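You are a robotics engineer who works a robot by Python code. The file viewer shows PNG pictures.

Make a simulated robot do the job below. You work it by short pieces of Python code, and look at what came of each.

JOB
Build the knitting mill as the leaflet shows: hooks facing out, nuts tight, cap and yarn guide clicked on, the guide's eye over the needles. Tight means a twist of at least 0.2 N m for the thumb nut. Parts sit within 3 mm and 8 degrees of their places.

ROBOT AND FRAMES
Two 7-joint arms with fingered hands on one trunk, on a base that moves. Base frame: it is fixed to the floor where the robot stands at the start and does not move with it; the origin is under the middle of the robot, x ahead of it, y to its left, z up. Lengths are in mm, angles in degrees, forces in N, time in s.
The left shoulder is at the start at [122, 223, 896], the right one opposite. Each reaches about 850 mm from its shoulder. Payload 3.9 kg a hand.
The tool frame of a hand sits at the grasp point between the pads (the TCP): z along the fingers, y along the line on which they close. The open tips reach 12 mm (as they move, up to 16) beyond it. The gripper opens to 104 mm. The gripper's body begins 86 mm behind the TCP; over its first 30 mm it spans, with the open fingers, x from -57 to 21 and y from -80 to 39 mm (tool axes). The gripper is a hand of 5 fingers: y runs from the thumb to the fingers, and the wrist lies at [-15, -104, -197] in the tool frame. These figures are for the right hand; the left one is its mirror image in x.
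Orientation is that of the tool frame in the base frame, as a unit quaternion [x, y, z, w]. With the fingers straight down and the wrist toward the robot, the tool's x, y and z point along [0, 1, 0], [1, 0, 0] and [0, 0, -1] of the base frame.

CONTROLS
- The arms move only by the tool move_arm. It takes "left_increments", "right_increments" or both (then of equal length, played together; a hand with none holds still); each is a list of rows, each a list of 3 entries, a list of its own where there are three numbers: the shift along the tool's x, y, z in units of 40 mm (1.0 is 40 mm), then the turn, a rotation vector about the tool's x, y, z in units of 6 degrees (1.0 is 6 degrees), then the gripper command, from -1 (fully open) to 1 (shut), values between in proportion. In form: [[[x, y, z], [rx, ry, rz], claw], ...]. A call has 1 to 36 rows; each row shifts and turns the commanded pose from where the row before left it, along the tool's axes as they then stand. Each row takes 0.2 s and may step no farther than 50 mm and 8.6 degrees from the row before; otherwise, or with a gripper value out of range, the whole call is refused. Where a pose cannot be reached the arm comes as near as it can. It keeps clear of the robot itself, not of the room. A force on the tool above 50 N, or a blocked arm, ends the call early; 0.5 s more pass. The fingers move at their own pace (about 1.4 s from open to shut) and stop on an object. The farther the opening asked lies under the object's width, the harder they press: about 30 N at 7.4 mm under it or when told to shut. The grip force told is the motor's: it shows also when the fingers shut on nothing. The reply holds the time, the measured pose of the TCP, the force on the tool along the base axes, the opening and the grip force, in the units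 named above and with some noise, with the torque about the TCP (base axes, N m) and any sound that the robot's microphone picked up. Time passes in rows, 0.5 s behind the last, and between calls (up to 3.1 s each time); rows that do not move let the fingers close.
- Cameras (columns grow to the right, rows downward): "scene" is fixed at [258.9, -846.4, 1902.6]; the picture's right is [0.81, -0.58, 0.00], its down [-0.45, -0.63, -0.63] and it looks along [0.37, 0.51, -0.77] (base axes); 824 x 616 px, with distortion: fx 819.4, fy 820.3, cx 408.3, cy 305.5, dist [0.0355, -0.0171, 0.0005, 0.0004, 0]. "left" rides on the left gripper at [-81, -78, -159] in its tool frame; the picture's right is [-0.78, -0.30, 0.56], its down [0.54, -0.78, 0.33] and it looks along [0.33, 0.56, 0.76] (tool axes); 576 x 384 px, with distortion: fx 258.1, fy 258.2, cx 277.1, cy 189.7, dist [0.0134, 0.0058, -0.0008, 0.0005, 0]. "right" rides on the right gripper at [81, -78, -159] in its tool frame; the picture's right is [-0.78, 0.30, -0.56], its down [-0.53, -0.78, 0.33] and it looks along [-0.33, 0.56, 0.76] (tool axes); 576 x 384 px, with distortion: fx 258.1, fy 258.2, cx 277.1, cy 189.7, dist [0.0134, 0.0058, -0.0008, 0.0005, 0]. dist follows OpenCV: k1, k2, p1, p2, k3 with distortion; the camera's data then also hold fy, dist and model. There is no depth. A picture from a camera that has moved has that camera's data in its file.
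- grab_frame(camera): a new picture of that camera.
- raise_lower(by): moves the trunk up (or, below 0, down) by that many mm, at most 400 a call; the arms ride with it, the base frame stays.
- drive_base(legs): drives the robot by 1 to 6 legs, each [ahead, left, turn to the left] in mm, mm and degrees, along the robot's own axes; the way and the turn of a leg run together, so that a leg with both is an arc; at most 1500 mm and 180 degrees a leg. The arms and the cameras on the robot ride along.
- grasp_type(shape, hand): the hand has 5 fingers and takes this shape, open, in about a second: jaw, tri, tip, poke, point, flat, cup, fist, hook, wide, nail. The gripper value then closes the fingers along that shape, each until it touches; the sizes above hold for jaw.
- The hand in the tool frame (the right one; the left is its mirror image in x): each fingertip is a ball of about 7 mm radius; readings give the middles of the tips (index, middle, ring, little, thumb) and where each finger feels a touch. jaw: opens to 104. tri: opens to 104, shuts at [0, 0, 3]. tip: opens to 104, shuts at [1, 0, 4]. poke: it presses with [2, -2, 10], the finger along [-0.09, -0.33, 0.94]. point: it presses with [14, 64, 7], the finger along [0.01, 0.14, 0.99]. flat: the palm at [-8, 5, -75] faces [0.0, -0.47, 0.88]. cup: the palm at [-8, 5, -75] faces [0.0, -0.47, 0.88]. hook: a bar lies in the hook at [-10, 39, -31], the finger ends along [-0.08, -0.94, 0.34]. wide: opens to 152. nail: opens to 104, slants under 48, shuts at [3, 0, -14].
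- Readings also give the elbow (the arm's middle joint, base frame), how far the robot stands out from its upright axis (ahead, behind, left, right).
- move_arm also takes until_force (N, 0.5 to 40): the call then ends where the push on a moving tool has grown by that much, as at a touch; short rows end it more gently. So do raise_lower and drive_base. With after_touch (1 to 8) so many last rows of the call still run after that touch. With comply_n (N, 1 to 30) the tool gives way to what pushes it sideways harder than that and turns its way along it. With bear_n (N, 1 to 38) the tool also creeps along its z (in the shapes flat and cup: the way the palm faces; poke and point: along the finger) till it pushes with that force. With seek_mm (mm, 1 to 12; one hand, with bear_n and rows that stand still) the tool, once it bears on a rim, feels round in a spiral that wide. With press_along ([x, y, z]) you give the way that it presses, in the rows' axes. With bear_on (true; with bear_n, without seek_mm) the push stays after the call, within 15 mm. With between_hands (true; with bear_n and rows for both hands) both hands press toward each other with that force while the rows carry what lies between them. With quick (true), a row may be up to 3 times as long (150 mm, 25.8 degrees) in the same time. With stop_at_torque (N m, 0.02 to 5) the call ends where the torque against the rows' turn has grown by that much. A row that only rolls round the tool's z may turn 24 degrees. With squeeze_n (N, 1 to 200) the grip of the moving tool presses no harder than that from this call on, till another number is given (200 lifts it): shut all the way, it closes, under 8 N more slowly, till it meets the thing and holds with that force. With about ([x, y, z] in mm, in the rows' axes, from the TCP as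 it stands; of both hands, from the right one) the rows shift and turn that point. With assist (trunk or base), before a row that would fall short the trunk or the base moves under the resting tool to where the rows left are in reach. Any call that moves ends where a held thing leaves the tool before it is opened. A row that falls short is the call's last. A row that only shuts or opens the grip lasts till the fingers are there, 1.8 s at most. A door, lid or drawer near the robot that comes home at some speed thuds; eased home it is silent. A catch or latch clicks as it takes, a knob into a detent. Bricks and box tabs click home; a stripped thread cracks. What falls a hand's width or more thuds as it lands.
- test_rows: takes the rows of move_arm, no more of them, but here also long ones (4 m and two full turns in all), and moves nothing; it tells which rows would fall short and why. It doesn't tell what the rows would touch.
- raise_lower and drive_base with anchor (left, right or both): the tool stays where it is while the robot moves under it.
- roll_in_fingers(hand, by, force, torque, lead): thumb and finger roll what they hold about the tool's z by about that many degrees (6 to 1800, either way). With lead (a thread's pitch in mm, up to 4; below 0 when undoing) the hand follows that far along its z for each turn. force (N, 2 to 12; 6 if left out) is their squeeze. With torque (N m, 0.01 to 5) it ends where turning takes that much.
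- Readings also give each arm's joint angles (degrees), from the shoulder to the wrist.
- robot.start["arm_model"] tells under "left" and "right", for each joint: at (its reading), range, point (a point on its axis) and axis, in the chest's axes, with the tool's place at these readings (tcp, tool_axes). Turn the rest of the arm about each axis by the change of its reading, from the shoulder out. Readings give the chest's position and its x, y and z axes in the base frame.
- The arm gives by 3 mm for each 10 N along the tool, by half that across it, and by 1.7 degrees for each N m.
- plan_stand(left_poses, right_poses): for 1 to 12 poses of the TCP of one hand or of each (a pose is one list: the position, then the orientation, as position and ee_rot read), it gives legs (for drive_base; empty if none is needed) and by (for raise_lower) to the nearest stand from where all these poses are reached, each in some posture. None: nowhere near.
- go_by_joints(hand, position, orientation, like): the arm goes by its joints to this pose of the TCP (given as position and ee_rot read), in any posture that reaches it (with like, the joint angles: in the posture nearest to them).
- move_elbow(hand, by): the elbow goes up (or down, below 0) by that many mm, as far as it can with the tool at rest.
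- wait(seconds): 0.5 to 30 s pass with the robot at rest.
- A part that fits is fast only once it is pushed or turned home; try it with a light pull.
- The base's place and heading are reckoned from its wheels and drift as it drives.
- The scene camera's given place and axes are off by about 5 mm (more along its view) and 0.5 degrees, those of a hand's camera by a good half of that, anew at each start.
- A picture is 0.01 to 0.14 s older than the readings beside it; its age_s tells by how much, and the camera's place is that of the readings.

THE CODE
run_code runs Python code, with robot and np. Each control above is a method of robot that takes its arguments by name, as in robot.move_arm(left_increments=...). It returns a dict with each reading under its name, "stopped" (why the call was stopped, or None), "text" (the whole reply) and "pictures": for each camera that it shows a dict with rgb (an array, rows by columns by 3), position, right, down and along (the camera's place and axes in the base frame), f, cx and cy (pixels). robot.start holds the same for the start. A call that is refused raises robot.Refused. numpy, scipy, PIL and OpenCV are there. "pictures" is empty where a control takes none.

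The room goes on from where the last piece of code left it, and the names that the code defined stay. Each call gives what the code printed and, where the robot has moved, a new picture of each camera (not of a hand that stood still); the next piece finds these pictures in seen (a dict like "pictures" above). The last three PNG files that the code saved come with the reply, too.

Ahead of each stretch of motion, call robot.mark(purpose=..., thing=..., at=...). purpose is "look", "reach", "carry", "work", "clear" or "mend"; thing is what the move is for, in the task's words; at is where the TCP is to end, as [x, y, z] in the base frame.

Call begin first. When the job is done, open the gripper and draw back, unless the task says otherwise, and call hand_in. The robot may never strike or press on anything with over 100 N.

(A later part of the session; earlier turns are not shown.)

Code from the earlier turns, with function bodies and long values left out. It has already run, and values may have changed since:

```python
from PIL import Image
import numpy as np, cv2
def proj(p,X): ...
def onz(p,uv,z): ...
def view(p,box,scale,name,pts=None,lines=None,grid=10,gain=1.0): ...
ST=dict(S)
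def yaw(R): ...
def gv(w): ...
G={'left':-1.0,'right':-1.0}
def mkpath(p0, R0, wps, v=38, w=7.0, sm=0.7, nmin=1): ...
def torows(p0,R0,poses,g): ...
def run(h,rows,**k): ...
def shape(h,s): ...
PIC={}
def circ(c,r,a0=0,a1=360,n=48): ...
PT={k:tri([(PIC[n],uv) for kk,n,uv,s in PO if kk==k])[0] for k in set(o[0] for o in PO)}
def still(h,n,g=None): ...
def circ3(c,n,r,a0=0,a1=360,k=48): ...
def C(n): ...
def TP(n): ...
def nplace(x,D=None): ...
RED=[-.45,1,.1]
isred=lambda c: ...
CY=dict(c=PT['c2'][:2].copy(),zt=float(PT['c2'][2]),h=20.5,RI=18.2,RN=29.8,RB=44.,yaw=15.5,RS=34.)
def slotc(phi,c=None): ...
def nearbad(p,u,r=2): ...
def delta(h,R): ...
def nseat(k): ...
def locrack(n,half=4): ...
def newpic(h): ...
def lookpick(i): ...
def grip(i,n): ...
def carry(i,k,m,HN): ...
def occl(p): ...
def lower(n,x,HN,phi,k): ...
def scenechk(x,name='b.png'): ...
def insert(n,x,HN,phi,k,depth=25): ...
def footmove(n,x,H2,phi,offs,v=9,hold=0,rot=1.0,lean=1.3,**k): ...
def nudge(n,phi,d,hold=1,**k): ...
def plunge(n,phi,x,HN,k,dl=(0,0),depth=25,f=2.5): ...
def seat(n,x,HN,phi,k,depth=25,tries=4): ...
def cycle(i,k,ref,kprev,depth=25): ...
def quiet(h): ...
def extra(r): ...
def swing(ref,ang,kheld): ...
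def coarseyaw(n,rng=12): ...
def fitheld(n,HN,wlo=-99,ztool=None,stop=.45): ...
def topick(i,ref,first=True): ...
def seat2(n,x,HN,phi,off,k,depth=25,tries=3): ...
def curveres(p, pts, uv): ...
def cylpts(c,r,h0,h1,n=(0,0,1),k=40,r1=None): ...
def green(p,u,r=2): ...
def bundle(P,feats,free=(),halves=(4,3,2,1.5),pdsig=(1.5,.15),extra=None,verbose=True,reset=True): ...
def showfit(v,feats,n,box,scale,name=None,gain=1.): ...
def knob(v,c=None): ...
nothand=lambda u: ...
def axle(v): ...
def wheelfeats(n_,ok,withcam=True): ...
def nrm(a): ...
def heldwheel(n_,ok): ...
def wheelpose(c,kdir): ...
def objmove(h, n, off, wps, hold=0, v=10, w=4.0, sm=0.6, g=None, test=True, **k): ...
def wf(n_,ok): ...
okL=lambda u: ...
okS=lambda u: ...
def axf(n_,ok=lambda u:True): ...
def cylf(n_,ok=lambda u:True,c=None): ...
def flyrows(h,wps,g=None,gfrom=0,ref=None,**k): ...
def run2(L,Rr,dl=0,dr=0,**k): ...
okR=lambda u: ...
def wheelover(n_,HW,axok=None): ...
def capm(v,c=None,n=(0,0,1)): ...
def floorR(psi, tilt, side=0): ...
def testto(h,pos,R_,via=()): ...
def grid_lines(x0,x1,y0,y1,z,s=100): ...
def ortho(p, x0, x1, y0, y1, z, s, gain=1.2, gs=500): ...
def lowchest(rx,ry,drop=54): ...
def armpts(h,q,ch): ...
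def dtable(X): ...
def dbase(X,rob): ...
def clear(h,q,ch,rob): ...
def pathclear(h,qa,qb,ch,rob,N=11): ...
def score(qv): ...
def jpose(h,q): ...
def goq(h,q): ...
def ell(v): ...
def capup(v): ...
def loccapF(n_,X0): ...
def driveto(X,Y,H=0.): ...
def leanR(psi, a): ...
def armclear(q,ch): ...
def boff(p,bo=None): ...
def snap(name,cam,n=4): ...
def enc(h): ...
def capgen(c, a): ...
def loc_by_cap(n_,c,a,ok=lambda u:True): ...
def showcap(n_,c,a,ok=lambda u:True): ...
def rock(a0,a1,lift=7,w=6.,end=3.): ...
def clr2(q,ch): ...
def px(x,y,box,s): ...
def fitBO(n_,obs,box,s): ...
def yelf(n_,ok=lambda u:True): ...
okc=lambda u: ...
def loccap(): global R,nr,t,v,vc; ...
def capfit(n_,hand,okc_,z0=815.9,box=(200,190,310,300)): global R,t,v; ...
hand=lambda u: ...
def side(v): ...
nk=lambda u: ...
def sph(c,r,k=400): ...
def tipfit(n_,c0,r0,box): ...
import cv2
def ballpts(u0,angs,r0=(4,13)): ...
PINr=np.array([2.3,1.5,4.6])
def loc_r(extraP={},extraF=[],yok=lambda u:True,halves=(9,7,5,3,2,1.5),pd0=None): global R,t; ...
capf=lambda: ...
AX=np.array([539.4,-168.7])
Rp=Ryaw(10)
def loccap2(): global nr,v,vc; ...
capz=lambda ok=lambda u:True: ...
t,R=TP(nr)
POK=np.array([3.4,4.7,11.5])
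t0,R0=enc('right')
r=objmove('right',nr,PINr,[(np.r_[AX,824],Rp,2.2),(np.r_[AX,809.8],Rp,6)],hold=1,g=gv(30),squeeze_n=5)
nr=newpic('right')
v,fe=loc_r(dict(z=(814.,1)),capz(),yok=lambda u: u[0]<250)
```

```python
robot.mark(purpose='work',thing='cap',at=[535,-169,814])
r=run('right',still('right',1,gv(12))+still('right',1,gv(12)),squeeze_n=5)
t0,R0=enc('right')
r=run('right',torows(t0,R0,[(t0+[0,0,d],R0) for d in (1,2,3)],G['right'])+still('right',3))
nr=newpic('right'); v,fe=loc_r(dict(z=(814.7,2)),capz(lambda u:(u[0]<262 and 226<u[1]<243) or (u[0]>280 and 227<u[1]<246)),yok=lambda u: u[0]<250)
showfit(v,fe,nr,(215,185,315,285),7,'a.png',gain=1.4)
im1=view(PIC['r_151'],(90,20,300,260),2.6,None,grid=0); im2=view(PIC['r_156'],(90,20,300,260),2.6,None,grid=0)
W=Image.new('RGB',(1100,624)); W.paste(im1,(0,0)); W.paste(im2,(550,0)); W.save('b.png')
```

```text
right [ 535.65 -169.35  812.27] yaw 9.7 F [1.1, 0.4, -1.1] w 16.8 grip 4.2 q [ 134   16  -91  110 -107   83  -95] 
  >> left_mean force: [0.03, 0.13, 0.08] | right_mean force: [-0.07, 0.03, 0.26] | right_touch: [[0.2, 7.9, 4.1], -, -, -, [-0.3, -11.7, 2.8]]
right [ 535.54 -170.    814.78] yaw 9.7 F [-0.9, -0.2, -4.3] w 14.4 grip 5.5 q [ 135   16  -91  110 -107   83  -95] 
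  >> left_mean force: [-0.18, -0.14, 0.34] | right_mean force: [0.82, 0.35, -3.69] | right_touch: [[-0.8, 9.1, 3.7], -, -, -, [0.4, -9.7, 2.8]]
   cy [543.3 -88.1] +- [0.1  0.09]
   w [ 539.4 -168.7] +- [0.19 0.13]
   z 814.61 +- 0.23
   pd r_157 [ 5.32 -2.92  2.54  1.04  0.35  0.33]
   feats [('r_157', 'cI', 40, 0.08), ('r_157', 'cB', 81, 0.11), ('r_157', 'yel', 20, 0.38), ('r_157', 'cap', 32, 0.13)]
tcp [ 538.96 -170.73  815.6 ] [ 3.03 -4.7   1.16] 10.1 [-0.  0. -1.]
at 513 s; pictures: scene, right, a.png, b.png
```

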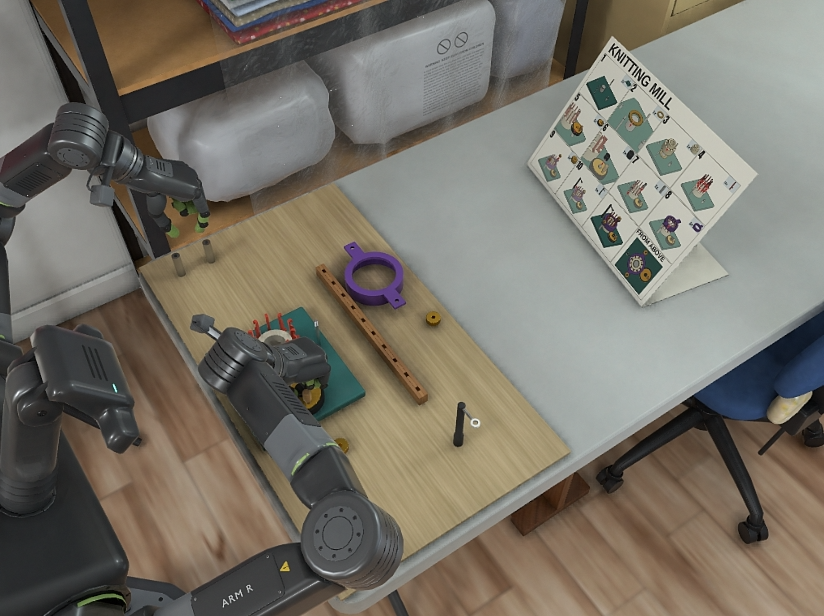

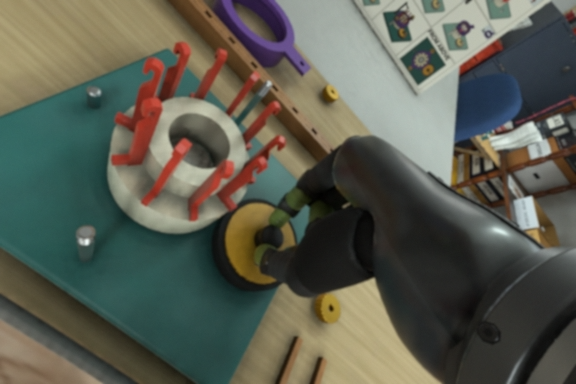

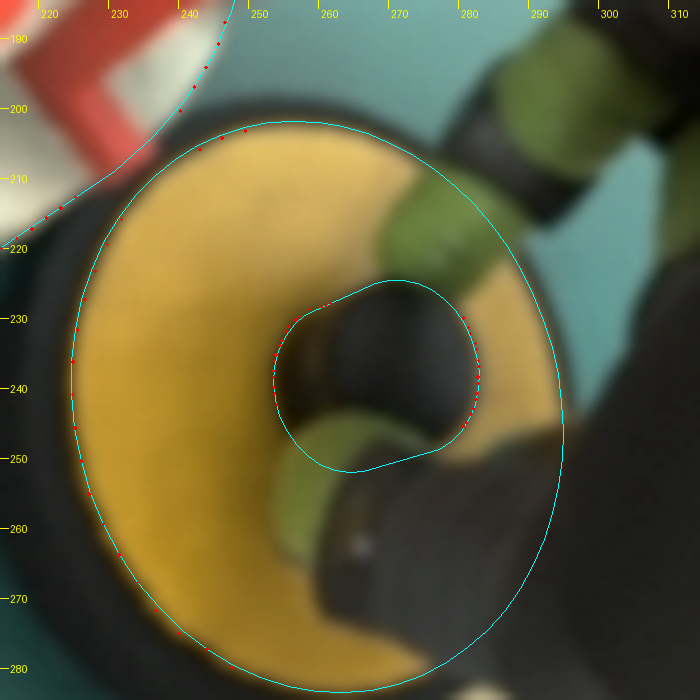

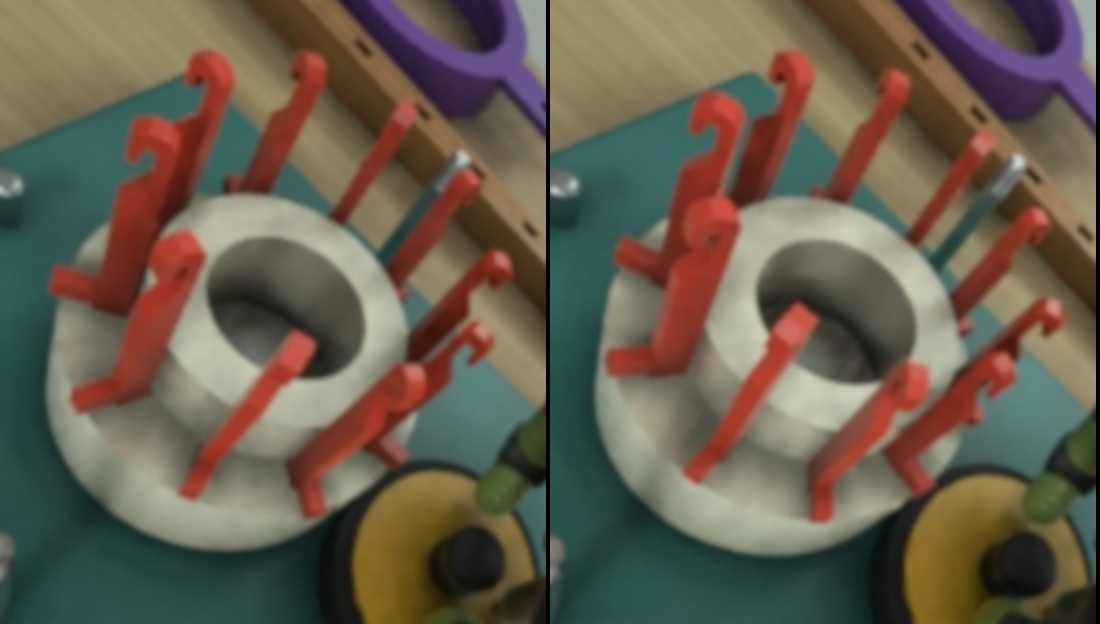

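```python
robot.mark(purpose='clear',thing='cap',at=[535,-170,813])
t0,R0=enc('right')
r=run('right',torows(t0,R0,[(t0+[0,0,-2.5],R0)],G['right'])+still('right',1,gv(30))+still('right',1,gv(30)))
import types
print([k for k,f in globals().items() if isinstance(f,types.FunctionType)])
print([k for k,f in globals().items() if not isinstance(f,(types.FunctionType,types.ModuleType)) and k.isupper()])
```

```text
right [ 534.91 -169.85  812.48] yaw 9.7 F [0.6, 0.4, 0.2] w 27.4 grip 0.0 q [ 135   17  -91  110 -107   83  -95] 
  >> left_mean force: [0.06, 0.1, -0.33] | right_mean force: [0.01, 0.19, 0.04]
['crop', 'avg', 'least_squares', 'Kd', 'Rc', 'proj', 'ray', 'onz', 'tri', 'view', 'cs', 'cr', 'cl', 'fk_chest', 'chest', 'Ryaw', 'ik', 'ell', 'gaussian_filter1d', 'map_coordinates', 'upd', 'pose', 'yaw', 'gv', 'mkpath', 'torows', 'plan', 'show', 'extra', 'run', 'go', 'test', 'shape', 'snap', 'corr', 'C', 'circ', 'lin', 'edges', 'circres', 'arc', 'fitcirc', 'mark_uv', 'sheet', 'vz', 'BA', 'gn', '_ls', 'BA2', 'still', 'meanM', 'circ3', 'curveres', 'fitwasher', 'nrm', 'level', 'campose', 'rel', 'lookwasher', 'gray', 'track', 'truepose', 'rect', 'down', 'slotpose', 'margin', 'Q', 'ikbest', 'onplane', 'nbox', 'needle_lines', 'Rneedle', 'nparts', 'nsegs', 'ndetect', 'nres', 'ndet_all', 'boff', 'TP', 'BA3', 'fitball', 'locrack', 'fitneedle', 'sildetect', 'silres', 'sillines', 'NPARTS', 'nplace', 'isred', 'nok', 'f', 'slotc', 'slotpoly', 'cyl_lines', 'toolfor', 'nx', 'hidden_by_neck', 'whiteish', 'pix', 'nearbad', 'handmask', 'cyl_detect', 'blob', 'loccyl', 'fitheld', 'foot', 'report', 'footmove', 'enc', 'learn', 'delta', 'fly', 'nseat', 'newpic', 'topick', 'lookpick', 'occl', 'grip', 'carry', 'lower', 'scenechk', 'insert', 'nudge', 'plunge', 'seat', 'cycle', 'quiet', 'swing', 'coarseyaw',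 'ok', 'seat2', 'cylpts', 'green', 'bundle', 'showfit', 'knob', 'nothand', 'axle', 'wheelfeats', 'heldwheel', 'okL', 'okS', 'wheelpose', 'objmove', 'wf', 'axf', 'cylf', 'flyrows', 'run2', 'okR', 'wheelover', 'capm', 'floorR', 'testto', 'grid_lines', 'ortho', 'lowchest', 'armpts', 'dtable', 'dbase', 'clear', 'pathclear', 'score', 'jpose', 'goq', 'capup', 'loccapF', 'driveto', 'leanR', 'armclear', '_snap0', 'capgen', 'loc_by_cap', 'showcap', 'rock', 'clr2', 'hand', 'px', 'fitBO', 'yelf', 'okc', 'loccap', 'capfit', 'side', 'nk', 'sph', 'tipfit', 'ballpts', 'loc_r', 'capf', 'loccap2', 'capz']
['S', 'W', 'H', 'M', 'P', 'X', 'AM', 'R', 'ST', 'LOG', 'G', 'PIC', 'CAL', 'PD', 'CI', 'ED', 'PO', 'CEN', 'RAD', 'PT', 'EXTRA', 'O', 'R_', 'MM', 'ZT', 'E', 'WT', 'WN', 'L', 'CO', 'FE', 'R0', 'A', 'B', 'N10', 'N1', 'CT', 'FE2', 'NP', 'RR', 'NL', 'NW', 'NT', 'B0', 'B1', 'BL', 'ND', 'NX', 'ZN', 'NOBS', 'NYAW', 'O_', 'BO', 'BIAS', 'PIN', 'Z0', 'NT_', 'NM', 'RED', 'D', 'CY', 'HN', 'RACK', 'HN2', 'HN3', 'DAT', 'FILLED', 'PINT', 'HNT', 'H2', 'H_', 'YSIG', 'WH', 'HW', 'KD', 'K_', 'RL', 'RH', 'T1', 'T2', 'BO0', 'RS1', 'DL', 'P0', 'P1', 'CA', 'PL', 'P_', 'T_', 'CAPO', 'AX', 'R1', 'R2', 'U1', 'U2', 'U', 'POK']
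at 515 s; pictures: scene, right
```

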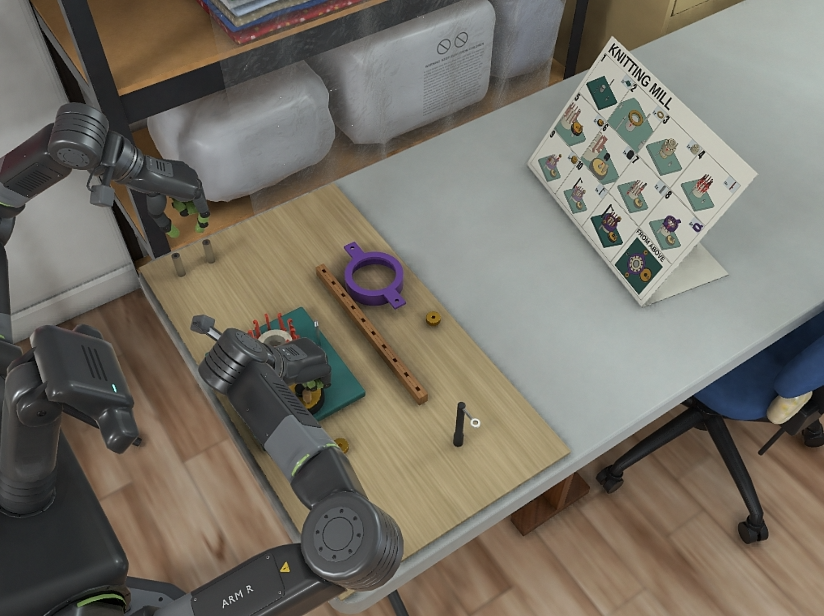

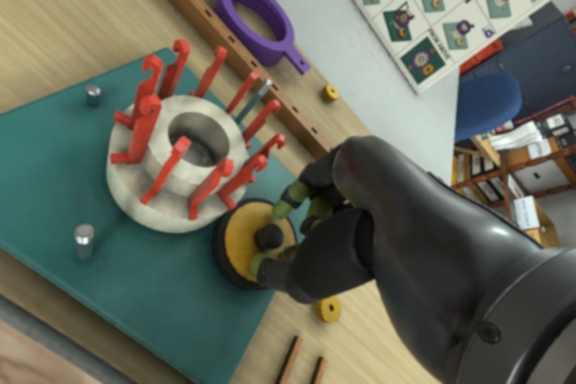

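```python
nr=newpic('right'); v,fe=loc_r(dict(z=(814.7,1)),capz(),yok=lambda u: u[0]<250)
CY['c']=np.array([543.3,-88.1])
def needles(yw,dz=None):
    out=[]
    for k in range(10):
        ph=yw+36*k; out+=nplace(np.r_[slotc(ph)[:2],CY['zt']-CY['h']+55+(0 if dz is None else dz[k]),ph,0,0])
    return out
def redscore(n_,yw):
    p=C(n_); m=np.zeros((384,576),np.uint8)
    for b in needles(yw): cv2.fillConvexPoly(m,cv2.convexHull(np.round(proj(p,b)*16).astype(np.int32)),1,shift=4)
    a=p['rgb'].astype(float); red=(a[...,0]>1.6*a[...,1])&(a[...,0]>40)
    return (red&(m>0)).sum()/max(1,(m>0).sum())
def cylyaw(n_,show_=None,box=None,sc=4):
    ys=np.arange(-18,18,1.)+231; s=[redscore(n_,y) for y in ys]; y0=ys[np.argmax(s)]
    fe=[dict(n=n_,kind='s',t='nd',f=lambda v:needles(v['y'],v['dz']),chan=RED,minG=3,inside=isred,step=1.5)]
    vv=bundle(dict(y=(y0,3),dz=(np.zeros(10),1.5)),fe,halves=(2.5,2,1.5)); print('score',max(s))
    if show_: showfit(vv,fe,n_,box,sc,show_)
    return vv
va=cylyaw('r_151'); vb=cylyaw(nr,'a.png',(90,20,300,260))
```

```text
cy [543.29 -88.13] +- [0.1  0.09]
   w [ 539.42 -168.58] +- [0.19 0.12]
   z 814.84 +- 0.21
   pd r_158 [ 6.18 -3.26  1.74  1.05  0.08  0.28]
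   feats [('r_158', 'cI', 39, 0.07), ('r_158', 'cB', 79, 0.12), ('r_158', 'yel', 20, 0.6), ('r_158', 'cap', 82, 0.12)]
tcp [ 538.78 -171.47  814.96] [ 3.57 -5.4   2.17] 10.0 [-0.  0. -1.]
   y 230.38 +- 0.03
   dz [ 3.71  2.21  0.56  0.61  3.09  1.48  2.3   2.55  2.01 11.43] +- [0.19 0.13 0.14 0.19 0.22 0.1  0.07 0.06 0.11 0.94]
   feats [('r_151', 'nd', 461, 0.38)]
score 0.6305665095700683
   y 217.69 +- 0.03
   dz [ 3.2   1.21  1.83  0.23  1.71  0.72  1.31  1.77  2.23 -2.21] +- [0.13 0.13 0.2  0.17 0.13 0.14 0.08 0.06 0.15 0.51]
   feats [('r_158', 'nd', 562, 0.45)]
score 0.6383932830836753
at 515 s; pictures: a.png
```

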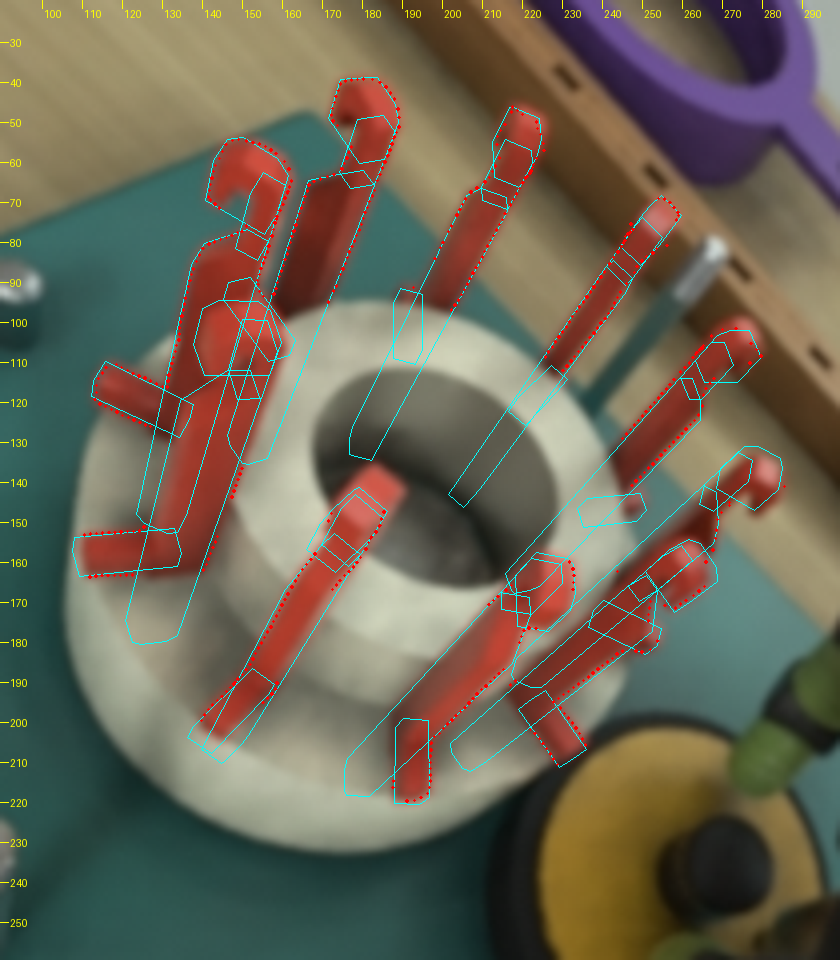

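```python
print([(k,PIC[k]['cam']) for k in PIC])
import os; print([f for f in os.listdir('.') if f.endswith('.png')])
view(PIC['s_138'],(520,30,765,315),3.5,'a.png',grid=0)
view(PIC['r_141'],(400,50,576,260),4.5,'b.png',grid=0)
```

```text
[('sc0', 'scene'), ('r0', 'right'), ('l0', 'left'), ('r1', 'right'), ('sc1', 'scene'), ('r2', 'right'), ('sc2', 'scene'), ('r3', 'right'), ('r4', 'right'), ('r5', 'right'), ('r6', 'right'), ('r7', 'right'), ('r8', 'right'), ('r9', 'right'), ('r10', 'right'), ('r11', 'right'), ('r12', 'right'), ('sc3', 'scene'), ('r13', 'right'), ('r14', 'right'), ('r15', 'right'), ('r16', 'right'), ('sc4', 'scene'), ('r17', 'right'), ('sc5', 'scene'), ('r18', 'right'), ('l1', 'left'), ('sc6', 'scene'), ('r19', 'right'), ('l2', 'left'), ('sc7', 'scene'), ('l3', 'left'), ('l4', 'left'), ('l5', 'left'), ('sc8', 'scene'), ('l6', 'left'), ('sc9', 'scene'), ('l7', 'left'), ('l8', 'left'), ('l9', 'left'), ('l_11', 'left'), ('l_12', 'left'), ('l_13', 'left'), ('l_14', 'left'), ('l_15', 'left'), ('l_16', 'left'), ('l_17', 'left'), ('l_18', 'left'), ('l_19', 'left'), ('l_20', 'left'), ('l_21', 'left'), ('l_22', 'left'), ('l_23', 'left'), ('l_24', 'left'), ('l_25', 'left'), ('l_26', 'left'), ('l_27', 'left'), ('l_28', 'left'), ('l_29', 'left'), ('l_30', 'left'), ('l_31', 'left'), ('l_32', 'left'), ('l_33', 'left'), ('l_34', 'left'), ('l_35', 'left'), ('l_36', 'left'), ('l_37', 'left'), ('l_38', 'left'), ('l_39', 'left'), ('l_40', 'left'), ('l_41', 'left'), ('l_42', 'left'), ('l_43', 'left'), ('l_44', 'left'), ('l_45', 'left'), ('l_46', 'left'), ('l_47', 'left'), ('l_48', 'left'), ('l_49', 'left'), ('l_50', 'left'), ('l_51', 'left'), ('l_52', 'left'), ('l_53', 'left'), ('l_54', 'left'), ('l_55', 'left'), ('l_56', 'left'), ('l_57', 'left'), ('l_58', 'left'), ('l_59',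 'left'), ('l_60', 'left'), ('l_61', 'left'), ('l_62', 'left'), ('l_63', 'left'), ('l_64', 'left'), ('l_65', 'left'), ('l_66', 'left'), ('l_67', 'left'), ('l_68', 'left'), ('l_69', 'left'), ('l_70', 'left'), ('l_71', 'left'), ('l_72', 'left'), ('l_73', 'left'), ('l_74', 'left'), ('l_75', 'left'), ('l_76', 'left'), ('l_77', 'left'), ('l_78', 'left'), ('l_79', 'left'), ('l_80', 'left'), ('l_81', 'left'), ('l_82', 'left'), ('l_83', 'left'), ('l_84', 'left'), ('l_85', 'left'), ('l_86', 'left'), ('sc10', 'scene'), ('l_87', 'left'), ('l_88', 'left'), ('sc11', 'scene'), ('l_89', 'left'), ('sc12', 'scene'), ('r_90', 'right'), ('l_91', 'left'), ('sc13', 'scene'), ('r_92', 'right'), ('l_93', 'left'), ('sc14', 'scene'), ('r_94', 'right'), ('r_95', 'right'), ('r_96', 'right'), ('sc15', 'scene'), ('r_97', 'right'), ('r_98', 'right'), ('r_99', 'right'), ('sc16', 'scene'), ('r_100', 'right'), ('r_101', 'right'), ('sc17', 'scene'), ('l_102', 'left'), ('r_103', 'right'), ('l_104', 'left'), ('r_105', 'right'), ('sc18', 'scene'), ('l_106', 'left'), ('l_107', 'left'), ('sc19', 'scene'), ('l_108', 'left'), ('l_109', 'left'), ('l_110', 'left'), ('l_111', 'left'), ('l_112', 'left'), ('l_113', 'left'), ('l_114', 'left'), ('l_115', 'left'), ('l_116', 'left'), ('l_117', 'left'), ('sc20', 'scene'), ('l_118', 'left'), ('sc21', 'scene'), ('l_119', 'left'), ('sc22', 'scene'), ('l_120', 'left'), ('l_121', 'left'), ('l_122', 'left'), ('l_123', 'left'), ('l_124', 'left'), ('l_125', 'left'), ('l_126', 'left'), ('s_now', 'scene'), ('l_127', 'left'), ('l_128', 'left'), ('l_129', 'left'), ('r_130', 'right'), ('r_131', 'right'), ('r_132', 'right'), ('r_133', 'right'), ('r_134', 'right'), ('r_135', 'right'), ('r_136', 'right'), ('r_137', 'right'), ('r_138', 'right'), ('s_138', 'scene'), ('l_139', 'left'), ('r_140',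 'right'), ('r_141', 'right'), ('r_142', 'right'), ('r_143', 'right'), ('r_144', 'right'), ('r_145', 'right'), ('r_146', 'right'), ('r_147', 'right'), ('r_148', 'right'), ('r_149', 'right'), ('r_150', 'right'), ('r_151', 'right'), ('r_152', 'right'), ('r_153', 'right'), ('r_154', 'right'), ('r_155', 'right'), ('r_156', 'right'), ('r_157', 'right'), ('r_158', 'right')]
['a.png', 'c.png', 'b.png']
at 515 s; pictures: a.png, b.png
```

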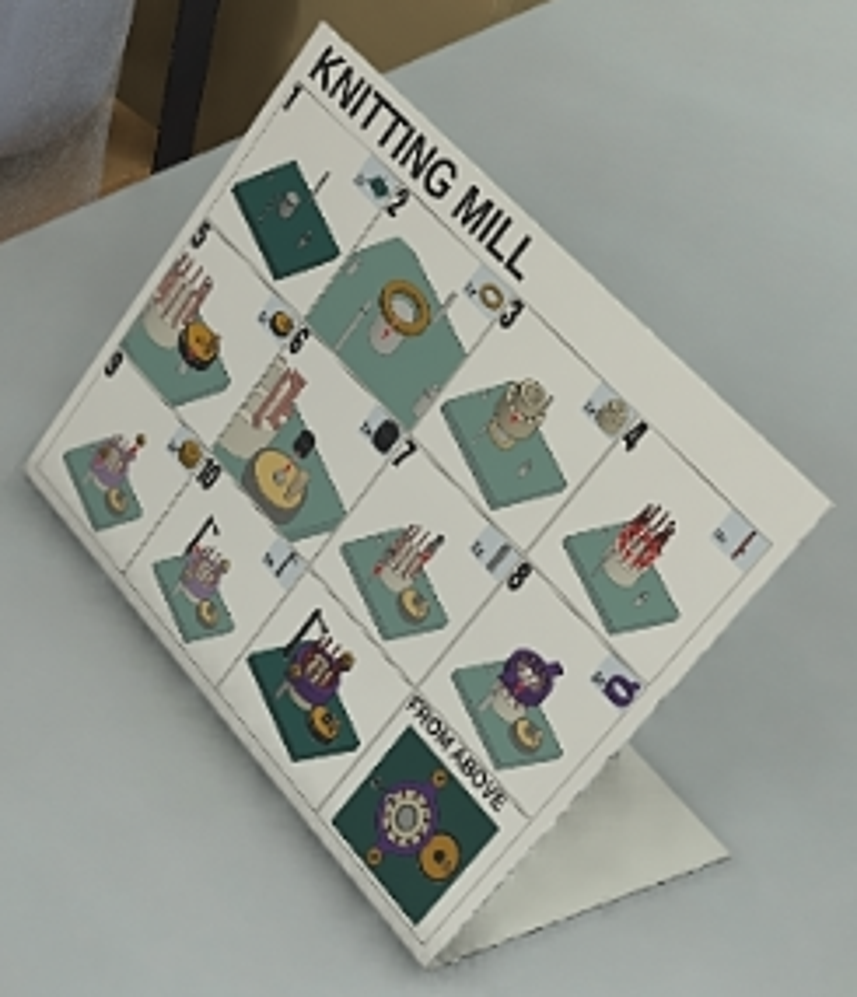

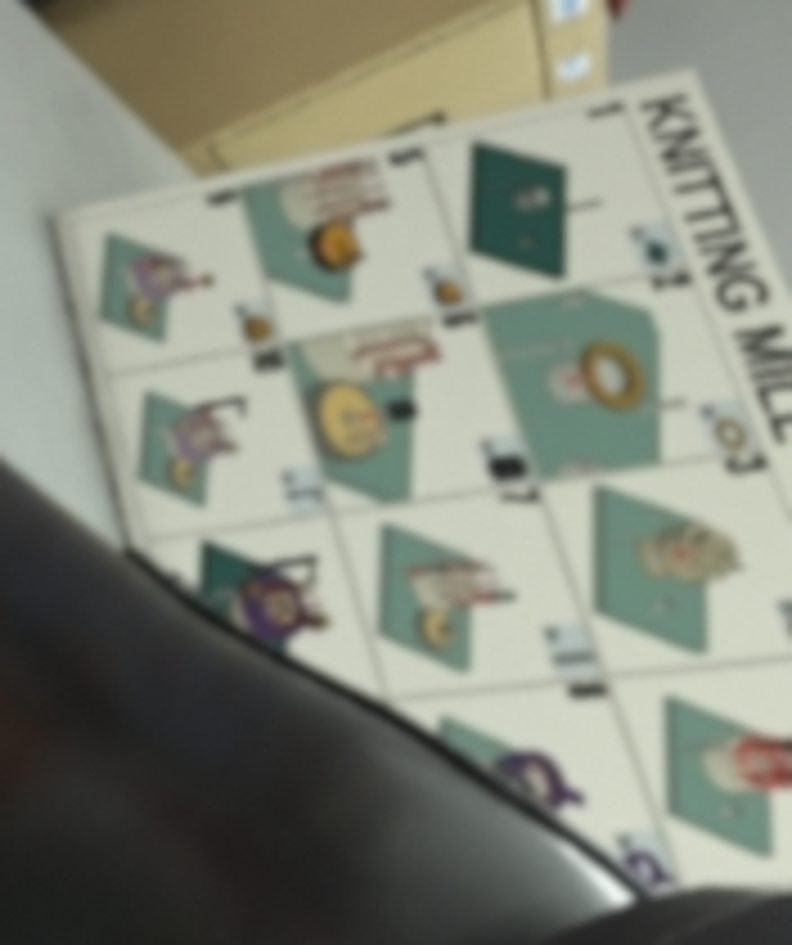

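```python
scs=[PIC[k]['rgb'].astype(float) for k in PIC if PIC[k]['cam']=='scene']
Sm=np.median(np.array(scs),0).astype(np.float32)
src=np.float32([px(325,20,(520,30),3.5),px(833,503,(520,30),3.5),px(430,968,(520,30),3.5),px(24,472,(520,30),3.5)]); dst=np.float32([[0,0],[1700,0],[1700,1400],[0,1400]])
Hm=cv2.getPerspectiveTransform(src,dst); Lf=cv2.warpPerspective(Sm,Hm,(1700,1400),flags=cv2.INTER_LANCZOS4)
Image.fromarray(np.clip(Lf[560:1400,400:1700]*1.15,0,255).astype(np.uint8)).save('a.png')
# closest pictures of the cam ring
L_=[]
for k in PIC:
    if PIC[k]['cam']=='scene': continue
    p=C(k); u=proj(p,PT['cam'])[0]; d=np.linalg.norm(p['position']-PT['cam'])
    if 40<u[0]<540 and 30<u[1]<350 and (PT['cam']-p['position'])@p['along']>0:
        a=p['rgb'][max(0,int(u[1])-60):int(u[1])+60,max(0,int(u[0])-60):int(u[0])+60].astype(float); pur=((a[...,2]>1.4*a[...,1])&(a[...,0]>1.1*a[...,1])).sum()
        L_.append((pur,k,u,d))
L_.sort(key=lambda x:-x[0]); print([(a,k,round(d)) for a,k,u,d in L_[:14]])
W=Image.new('RGB',(1200,800))
for i,(a,k,u,d) in enumerate([L_[j] for j in (0,1,2,4,7,10)]):
    hw=int(95*260/d); W.paste(view(PIC[k],(int(u[0])-hw,int(u[1])-hw,int(u[0])+hw,int(u[1])+hw),200/hw,None,grid=0,gain=1.5),(400*(i%3),400*(i//3)))
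W.save('b.png')
```

```text
[(np.int64(6518), 'l_87', 228), (np.int64(6487), 'l_88', 229), (np.int64(6215), 'l_86', 283), (np.int64(5372), 'l3', 261), (np.int64(5361), 'l4', 258), (np.int64(4846), 'r_92', 431), (np.int64(4723), 'l2', 283), (np.int64(4583), 'l_11', 263), (np.int64(4565), 'l_12', 265), (np.int64(4236), 'r6', 351), (np.int64(3775), 'l_23', 272), (np.int64(3644), 'r11', 367), (np.int64(3643), 'l5', 338), (np.int64(3606), 'l_24', 273)]
at 515 s; pictures: a.png, b.png
```

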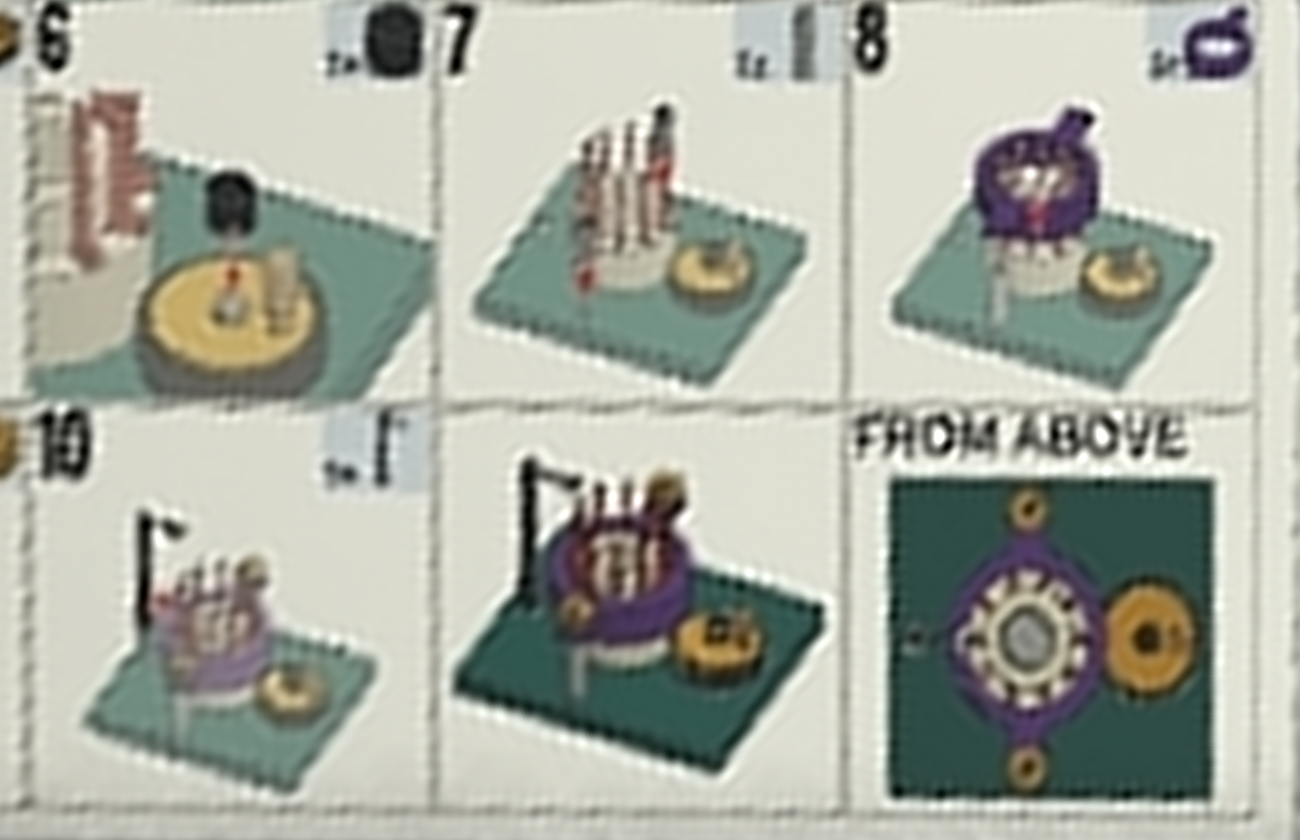

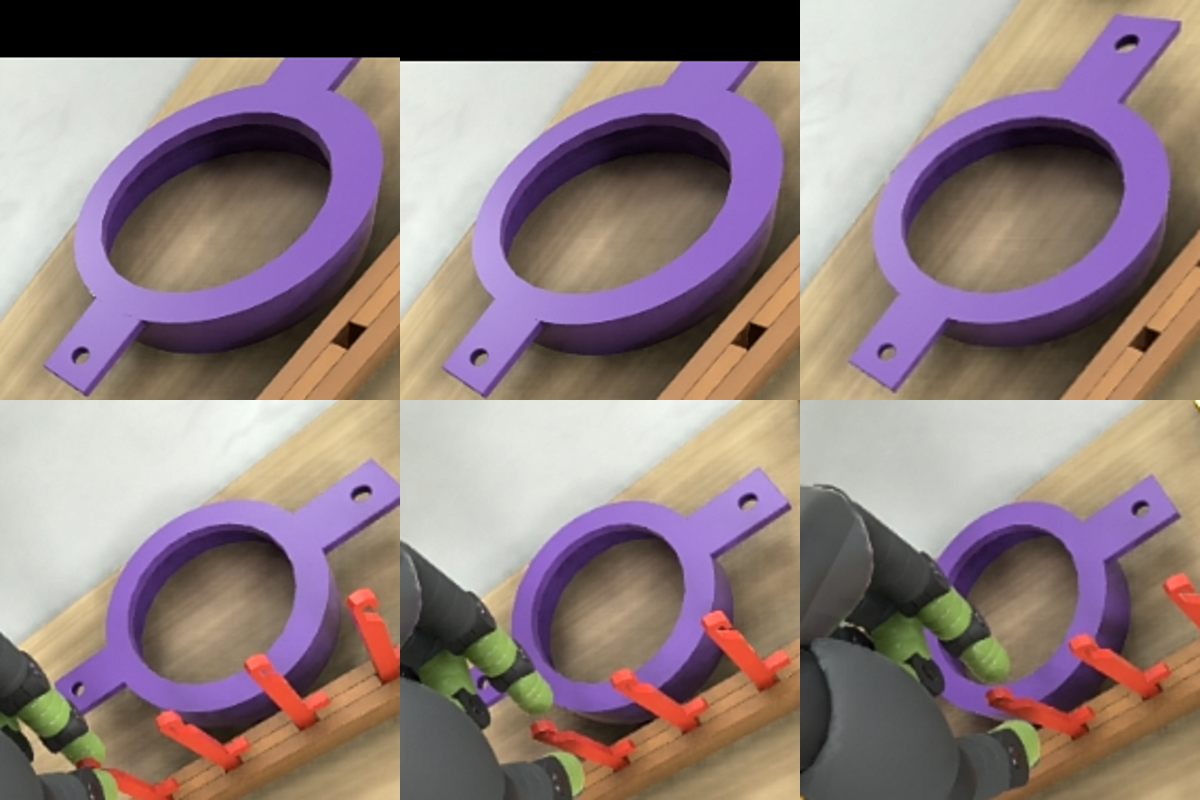

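```python
for uv in ([139,268],[337,183]): print(np.round(onz(C('s_138'),uv,760),1))
L_=[]
for k in PIC:
    if PIC[k]['cam']=='scene': continue
    p=C(k); X=PT['sp2']-[0,0,25]; u=proj(p,X)[0]; d=np.linalg.norm(p['position']-X)
    if 15<u[0]<560 and 15<u[1]<370 and (X-p['position'])@p['along']>0.5*d: L_.append((d,k,u))
L_.sort(key=lambda x:x[0]); print([(k,round(d),u.round().tolist()) for d,k,u in L_[:25]])
print(TP('l_93')[0],yaw(TP('l_93')[1]))
W=Image.new('RGB',(1152,768))
for i,k in enumerate(['l_93','l_129','l_128','l_91']): W.paste(Image.fromarray(PIC[k]['rgb']),(576*(i%2),384*(i//2)))
W.save('a.png')
```

```text
[449.5 266.  760. ]
[874.3 248.5 760. ]
[('l_93', 238, [381.0, 234.0]), ('l_139', 380, [304.0, 325.0]), ('l_129', 382, [305.0, 324.0]), ('l_102', 402, [255.0, 291.0]), ('l0', 419, [357.0, 361.0]), ('l_125', 474, [167.0, 18.0]), ('l_126', 474, [167.0, 18.0]), ('l_21', 497, [150.0, 368.0]), ('l_20', 497, [150.0, 368.0]), ('l_19', 499, [151.0, 368.0]), ('l_18', 499, [151.0, 368.0]), ('l9', 501, [150.0, 260.0]), ('l_37', 504, [156.0, 257.0]), ('l_58', 505, [155.0, 257.0]), ('l8', 511, [161.0, 262.0]), ('l7', 516, [165.0, 269.0]), ('l6', 532, [174.0, 257.0]), ('l_120', 747, [302.0, 356.0]), ('l_121', 749, [301.0, 355.0]), ('l_118', 753, [363.0, 335.0]), ('l_124', 754, [351.0, 336.0]), ('l_119', 756, [307.0, 355.0]), ('l_117', 952, [192.0, 359.0])]
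[563.7  204.72 859.69] -80.1884962310209
at 515 s; pictures: a.png
```

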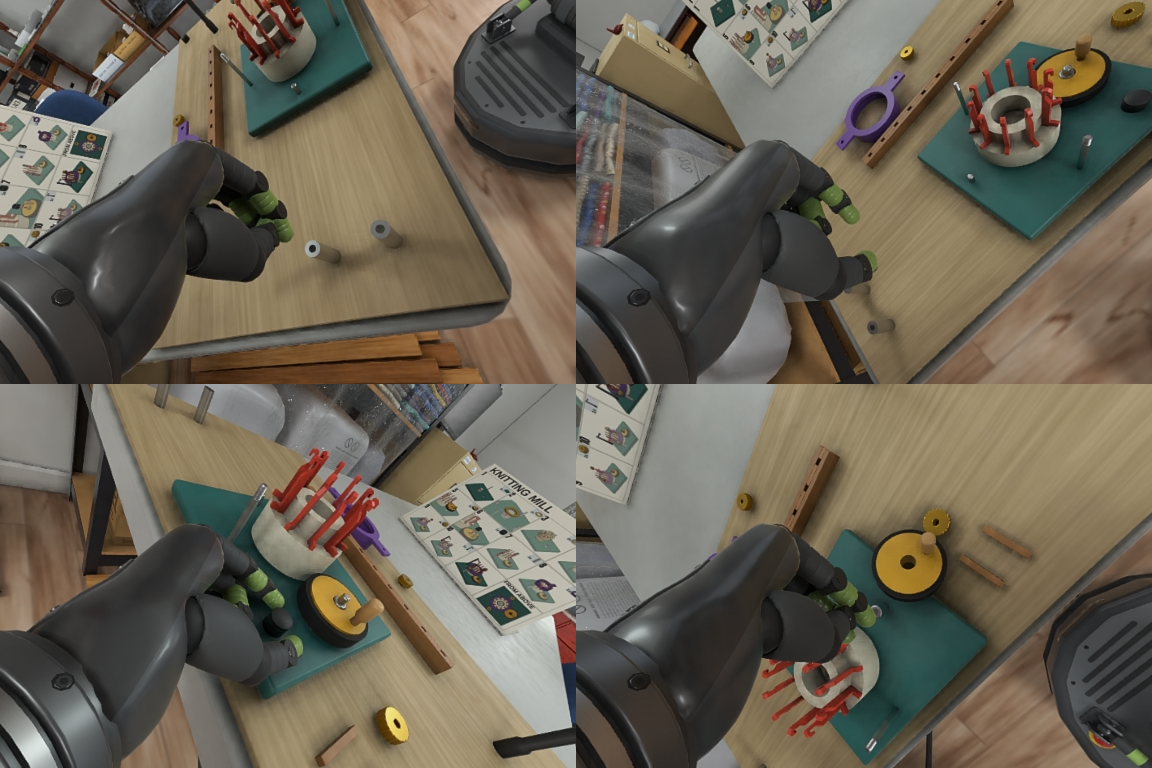

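```python
def spf(n_,key,ok=lambda u:True,hole=True,zb=None):
    F=[dict(n=n_,kind='s',t=key,f=lambda v:[cylpts(np.r_[v[key],0],v['r'],v['zb'],v['zt'],k=32)],minG=2.5,step=1.,ok=ok)]
    if hole: F.append(dict(n=n_,kind='c',t=key+'h',f=lambda v:circ(np.r_[v[key],v['zt']],v['rh'],n=16),minG=5,half=2,ok=ok))
    return F
fe=spf('l_93','s1')+spf('l_93','s2')+spf('l_129','s2')+spf('l_128','s1',hole=False)+spf('l_128','s2',hole=False)+cylf('l_93')+cylf('l_129')+cylf('l_128',lambda u: not (u[0]<308 and u[1]>135+max(0,(u[0]-225))*1.1))+[dict(n='l_129',kind='c',t='cam',f=lambda v:circ(PT['cam'],40.2,n=50))]
vS=bundle(dict(cy=([543.3,-88.1],.1),s1=(PT['sp1'][:2],3),s2=(PT['sp2'][:2],3),r=(6.5,1),rh=(3.5,1),zb=(760.3,.7),zt=(813,3)),fe,free=['l_93','l_129','l_128'],halves=(5,4,3,2,1.5),pdsig=(3,.4),reset=False)
W=Image.new('RGB',(1150,800)); W.paste(showfit(vS,fe,'l_93',(295,205,415,275),6,None),(0,0)); W.paste(showfit(vS,fe,'l_129',(280,305,330,345),8,None),(730,0)); W.paste(showfit(vS,fe,'l_128',(135,0,225,55),7,None),(0,420)); W.save('a.png')
```

```text
cy [543.29 -88.11] +- [0.1 0.1]
   s1 [564.55 207.14] +- [0.38 0.41]
   s2 [504.56 209.8 ] +- [0.33 0.44]
   r 7.45 +- 0.03
   rh 7.44 +- 0.06
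   zb 760.01 +- 0.46
   zt 810.06 +- 0.45
   pd l_93 [-3.5   0.12 -1.24  0.47 -0.29 -0.21]
   pd l_129 [-0.72 -4.78 -0.95  0.72 -0.11 -0.07]
   pd l_128 [-0.79  0.48 -1.8   0.55 -0.59 -0.25]
   feats [('l_93', 's1', 75, 0.11), ('l_93', 's1h', 16, 0.03), ('l_93', 's2', 64, 0.1), ('l_93', 's2h', 16, 0.12), ('l_129', 's2', 62, 0.11), ('l_129', 's2h', 16, 0.09), ('l_128', 's1', 77, 0.07), ('l_128', 's2', 43, 0.09), ('l_93', 'cI', 13, 0.22), ('l_93', 'cB', 37, 0.21), ('l_129', 'cI', 35, 0.14), ('l_129', 'cB', 43, 0.13), ('l_128', 'cI', 16, 0.23), ('l_128', 'cB', 41, 0.29), ('l_129', 'cam', 50, 0.09)]
at 515 s; pictures: a.png
```

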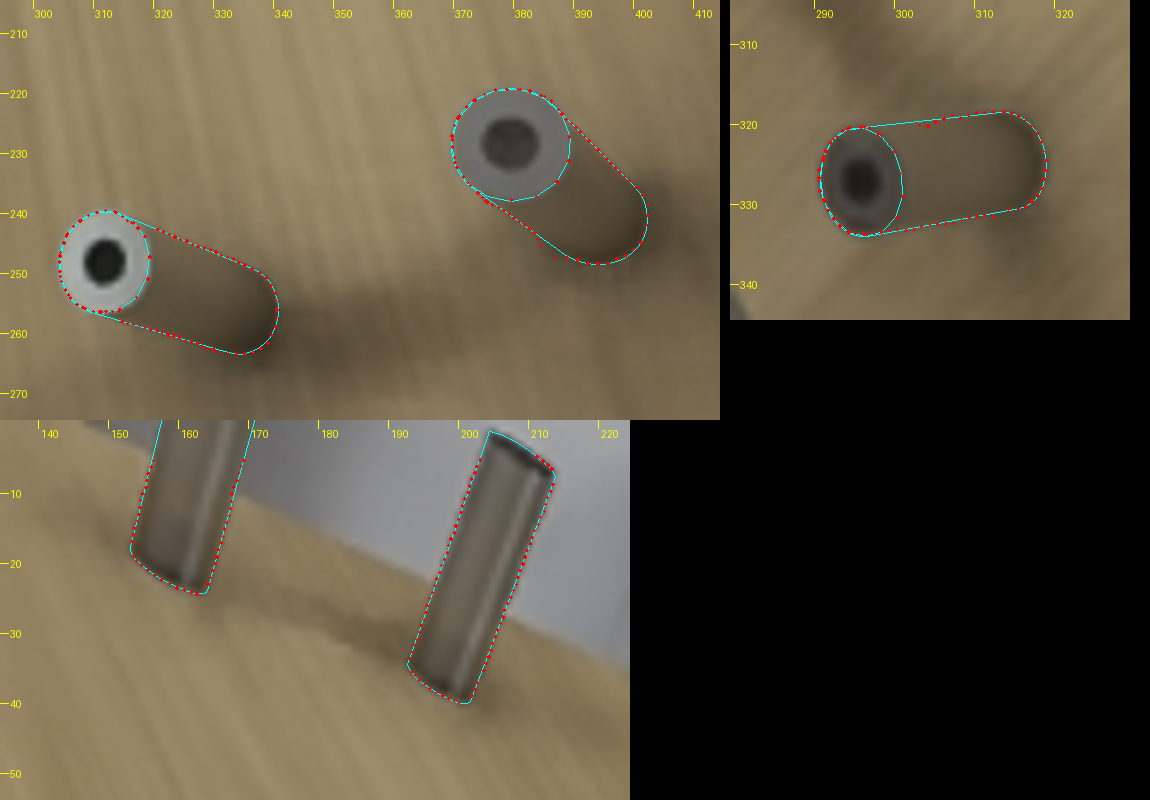

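```python
def stud(c,r,zt,z0=779): return [np.r_[cylpts(np.r_[c,0],r,z0,zt-1,k=24),circ3(np.r_[c,zt],[0,0,1],r-1,k=25)[:-1]]]
def stf(n_,key,ok=lambda u:True,z0=779):
    return [dict(n=n_,kind='s',t=key,f=lambda v:stud(v[key],v['rs'],v['zs'],z0),minG=4,step=1.,half=3,ok=lambda u,n_=n_:ok(u) and not nearbad(PIC[n_],u,1))]
def pgf(n_,ok=lambda u:True): return [dict(n=n_,kind='s',t='peg',f=lambda v:stud(v['pg'],v['rp'],v['zp']),minG=4,step=.8,half=3,ok=ok)]
pics=['l_128','l_129','r_131','r_132','r_141','r_145','r_149','r_146']
fe=stf('l_128','sn',lambda u:u[1]<150)+stf('l_129','sn')+stf('l_129','sf')+stf('r_131','sn')+stf('r_131','sf',lambda u:u[1]<75)+stf('r_132','sn')+stf('r_141','sn')+stf('r_145','sf')+stf('r_145','sn')+stf('r_149','sn')+stf('r_146','sf',lambda u:u[1]<135)+pgf('l_129')+pgf('r_149')
for k in pics: fe+=cylf(k,(lambda u: not (u[0]<308 and u[1]>135+max(0,(u[0]-225))*1.1)) if k=='l_128' else (lambda u:True))
for k in ['r_141','r_145','r_146','l_129','r_131']: fe+=yelf(k,{'r_141':lambda u:u[0]<205 or u[1]<205}.get(k,lambda u:True))
vT=bundle(dict(cy=([543.3,-88.1],.05),w=([539.4,-168.7],.1),sn=([467.6,-83.4],2),sf=([619.2,-90.3],2),rs=(3,.5),zs=(844,2),pg=([546.7,-12.5],2),rp=(3,1),zp=(791,2)),fe,free=pics,halves=(4,3,2,1.5),pdsig=(5,.8),reset=False)
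ims=[]
for k,X in (('l_128',np.r_[vT['sn'],825]),('l_129',np.r_[vT['sn'],815]),('r_145',np.r_[vT['sf'],815]),('r_149',np.r_[vT['sn'],815]),('r_149',np.r_[vT['pg'],785]),('l_129',np.r_[vT['pg'],785])):
    u=proj(C(k),X)[0]; hw=36 if X[2]>800 else 16; ims.append(showfit(vT,fe,k,(int(u[0])-hw,int(u[1])-hw,int(u[0])+hw,int(u[1])+hw),190/hw,None,gain=1.4))
W=Image.new('RGB',(1150,765)); [W.paste(im,(383*(i%3),383*(i//3))) for i,im in enumerate(ims)]; W.save('a.png')
```

```text
cy [543.31 -88.08] +- [0.05 0.05]
   w [ 539.36 -168.78] +- [0.09 0.06]
   sn [466.92 -85.78] +- [0.06 0.12]
   sf [618.64 -90.97] +- [0.09 0.12]
   rs 2.96 +- 0.01
   zs 845.68 +- 0.1
   pg [545.04 -14.12] +- [0.2  0.13]
   rp 3.16 +- 0.05
   zp 795.0 +- 0.3
   pd l_128 [ 3.63  0.51 -2.51  0.61  0.29  0.28]
   pd l_129 [-2.48 -4.86  1.01  0.89 -0.64  0.32]
   pd r_131 [-0.29 -4.87 -0.93  0.4   0.16  1.19]
   pd r_132 [ 2.47 -4.15  0.45 -0.49  1.36  2.49]
   pd r_141 [ 5.82 -1.37  1.46  1.03  0.1   1.03]
   pd r_145 [ 3.57 -5.03  0.51  0.77  0.36  0.87]
   pd r_149 [ 5.94 -1.97  0.6   0.19  0.43  1.07]
   pd r_146 [ 4.16 -1.88  1.43  0.53  0.05  0.87]
   feats [('l_128', 'sn', 107, 0.13), ('l_129', 'sn', 82, 0.3), ('l_129', 'sf', 54, 0.19), ('r_131', 'sn', 79, 0.22), ('r_131', 'sf', 75, 0.35), ('r_132', 'sn', 23, 0.31), ('r_141', 'sn', 106, 0.32), ('r_145', 'sf', 135, 0.13), ('r_145', 'sn', 150, 0.2), ('r_149', 'sn', 51, 0.25), ('r_146', 'sf', 108, 0.28), ('l_129', 'peg', 27, 0.38), ('r_149', 'peg', 42, 0.34), ('l_128', 'cI', 16, 0.1), ('l_128', 'cB', 43, 0.31), ('l_129', 'cI', 35, 0.12), ('l_129', 'cB', 45, 0.34), ('r_131', 'cI', 50, 0.13), ('r_131', 'cB', 90, 0.22), ('r_132', 'cI', 50, 0.16), ('r_132', 'cB', 114, 0.16), ('r_141', 'cI', 31, 0.37), ('r_141', 'cB', 83, 0.32), ('r_145', 'cI', 32, 0.12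), ('r_145', 'cB', 47, 0.43), ('r_149', 'cI', 45, 0.13), ('r_149', 'cB', 71, 0.13), ('r_146', 'cI', 38, 0.25), ('r_146', 'cB', 85, 0.1), ('r_141', 'yel', 39, 0.12), ('r_145', 'yel', 60, 0.11), ('r_146', 'yel', 57, 0.31), ('l_129', 'yel', 32, 0.22), ('r_131', 'yel', 27, 0.32)]
at 515 s; pictures: a.png
```

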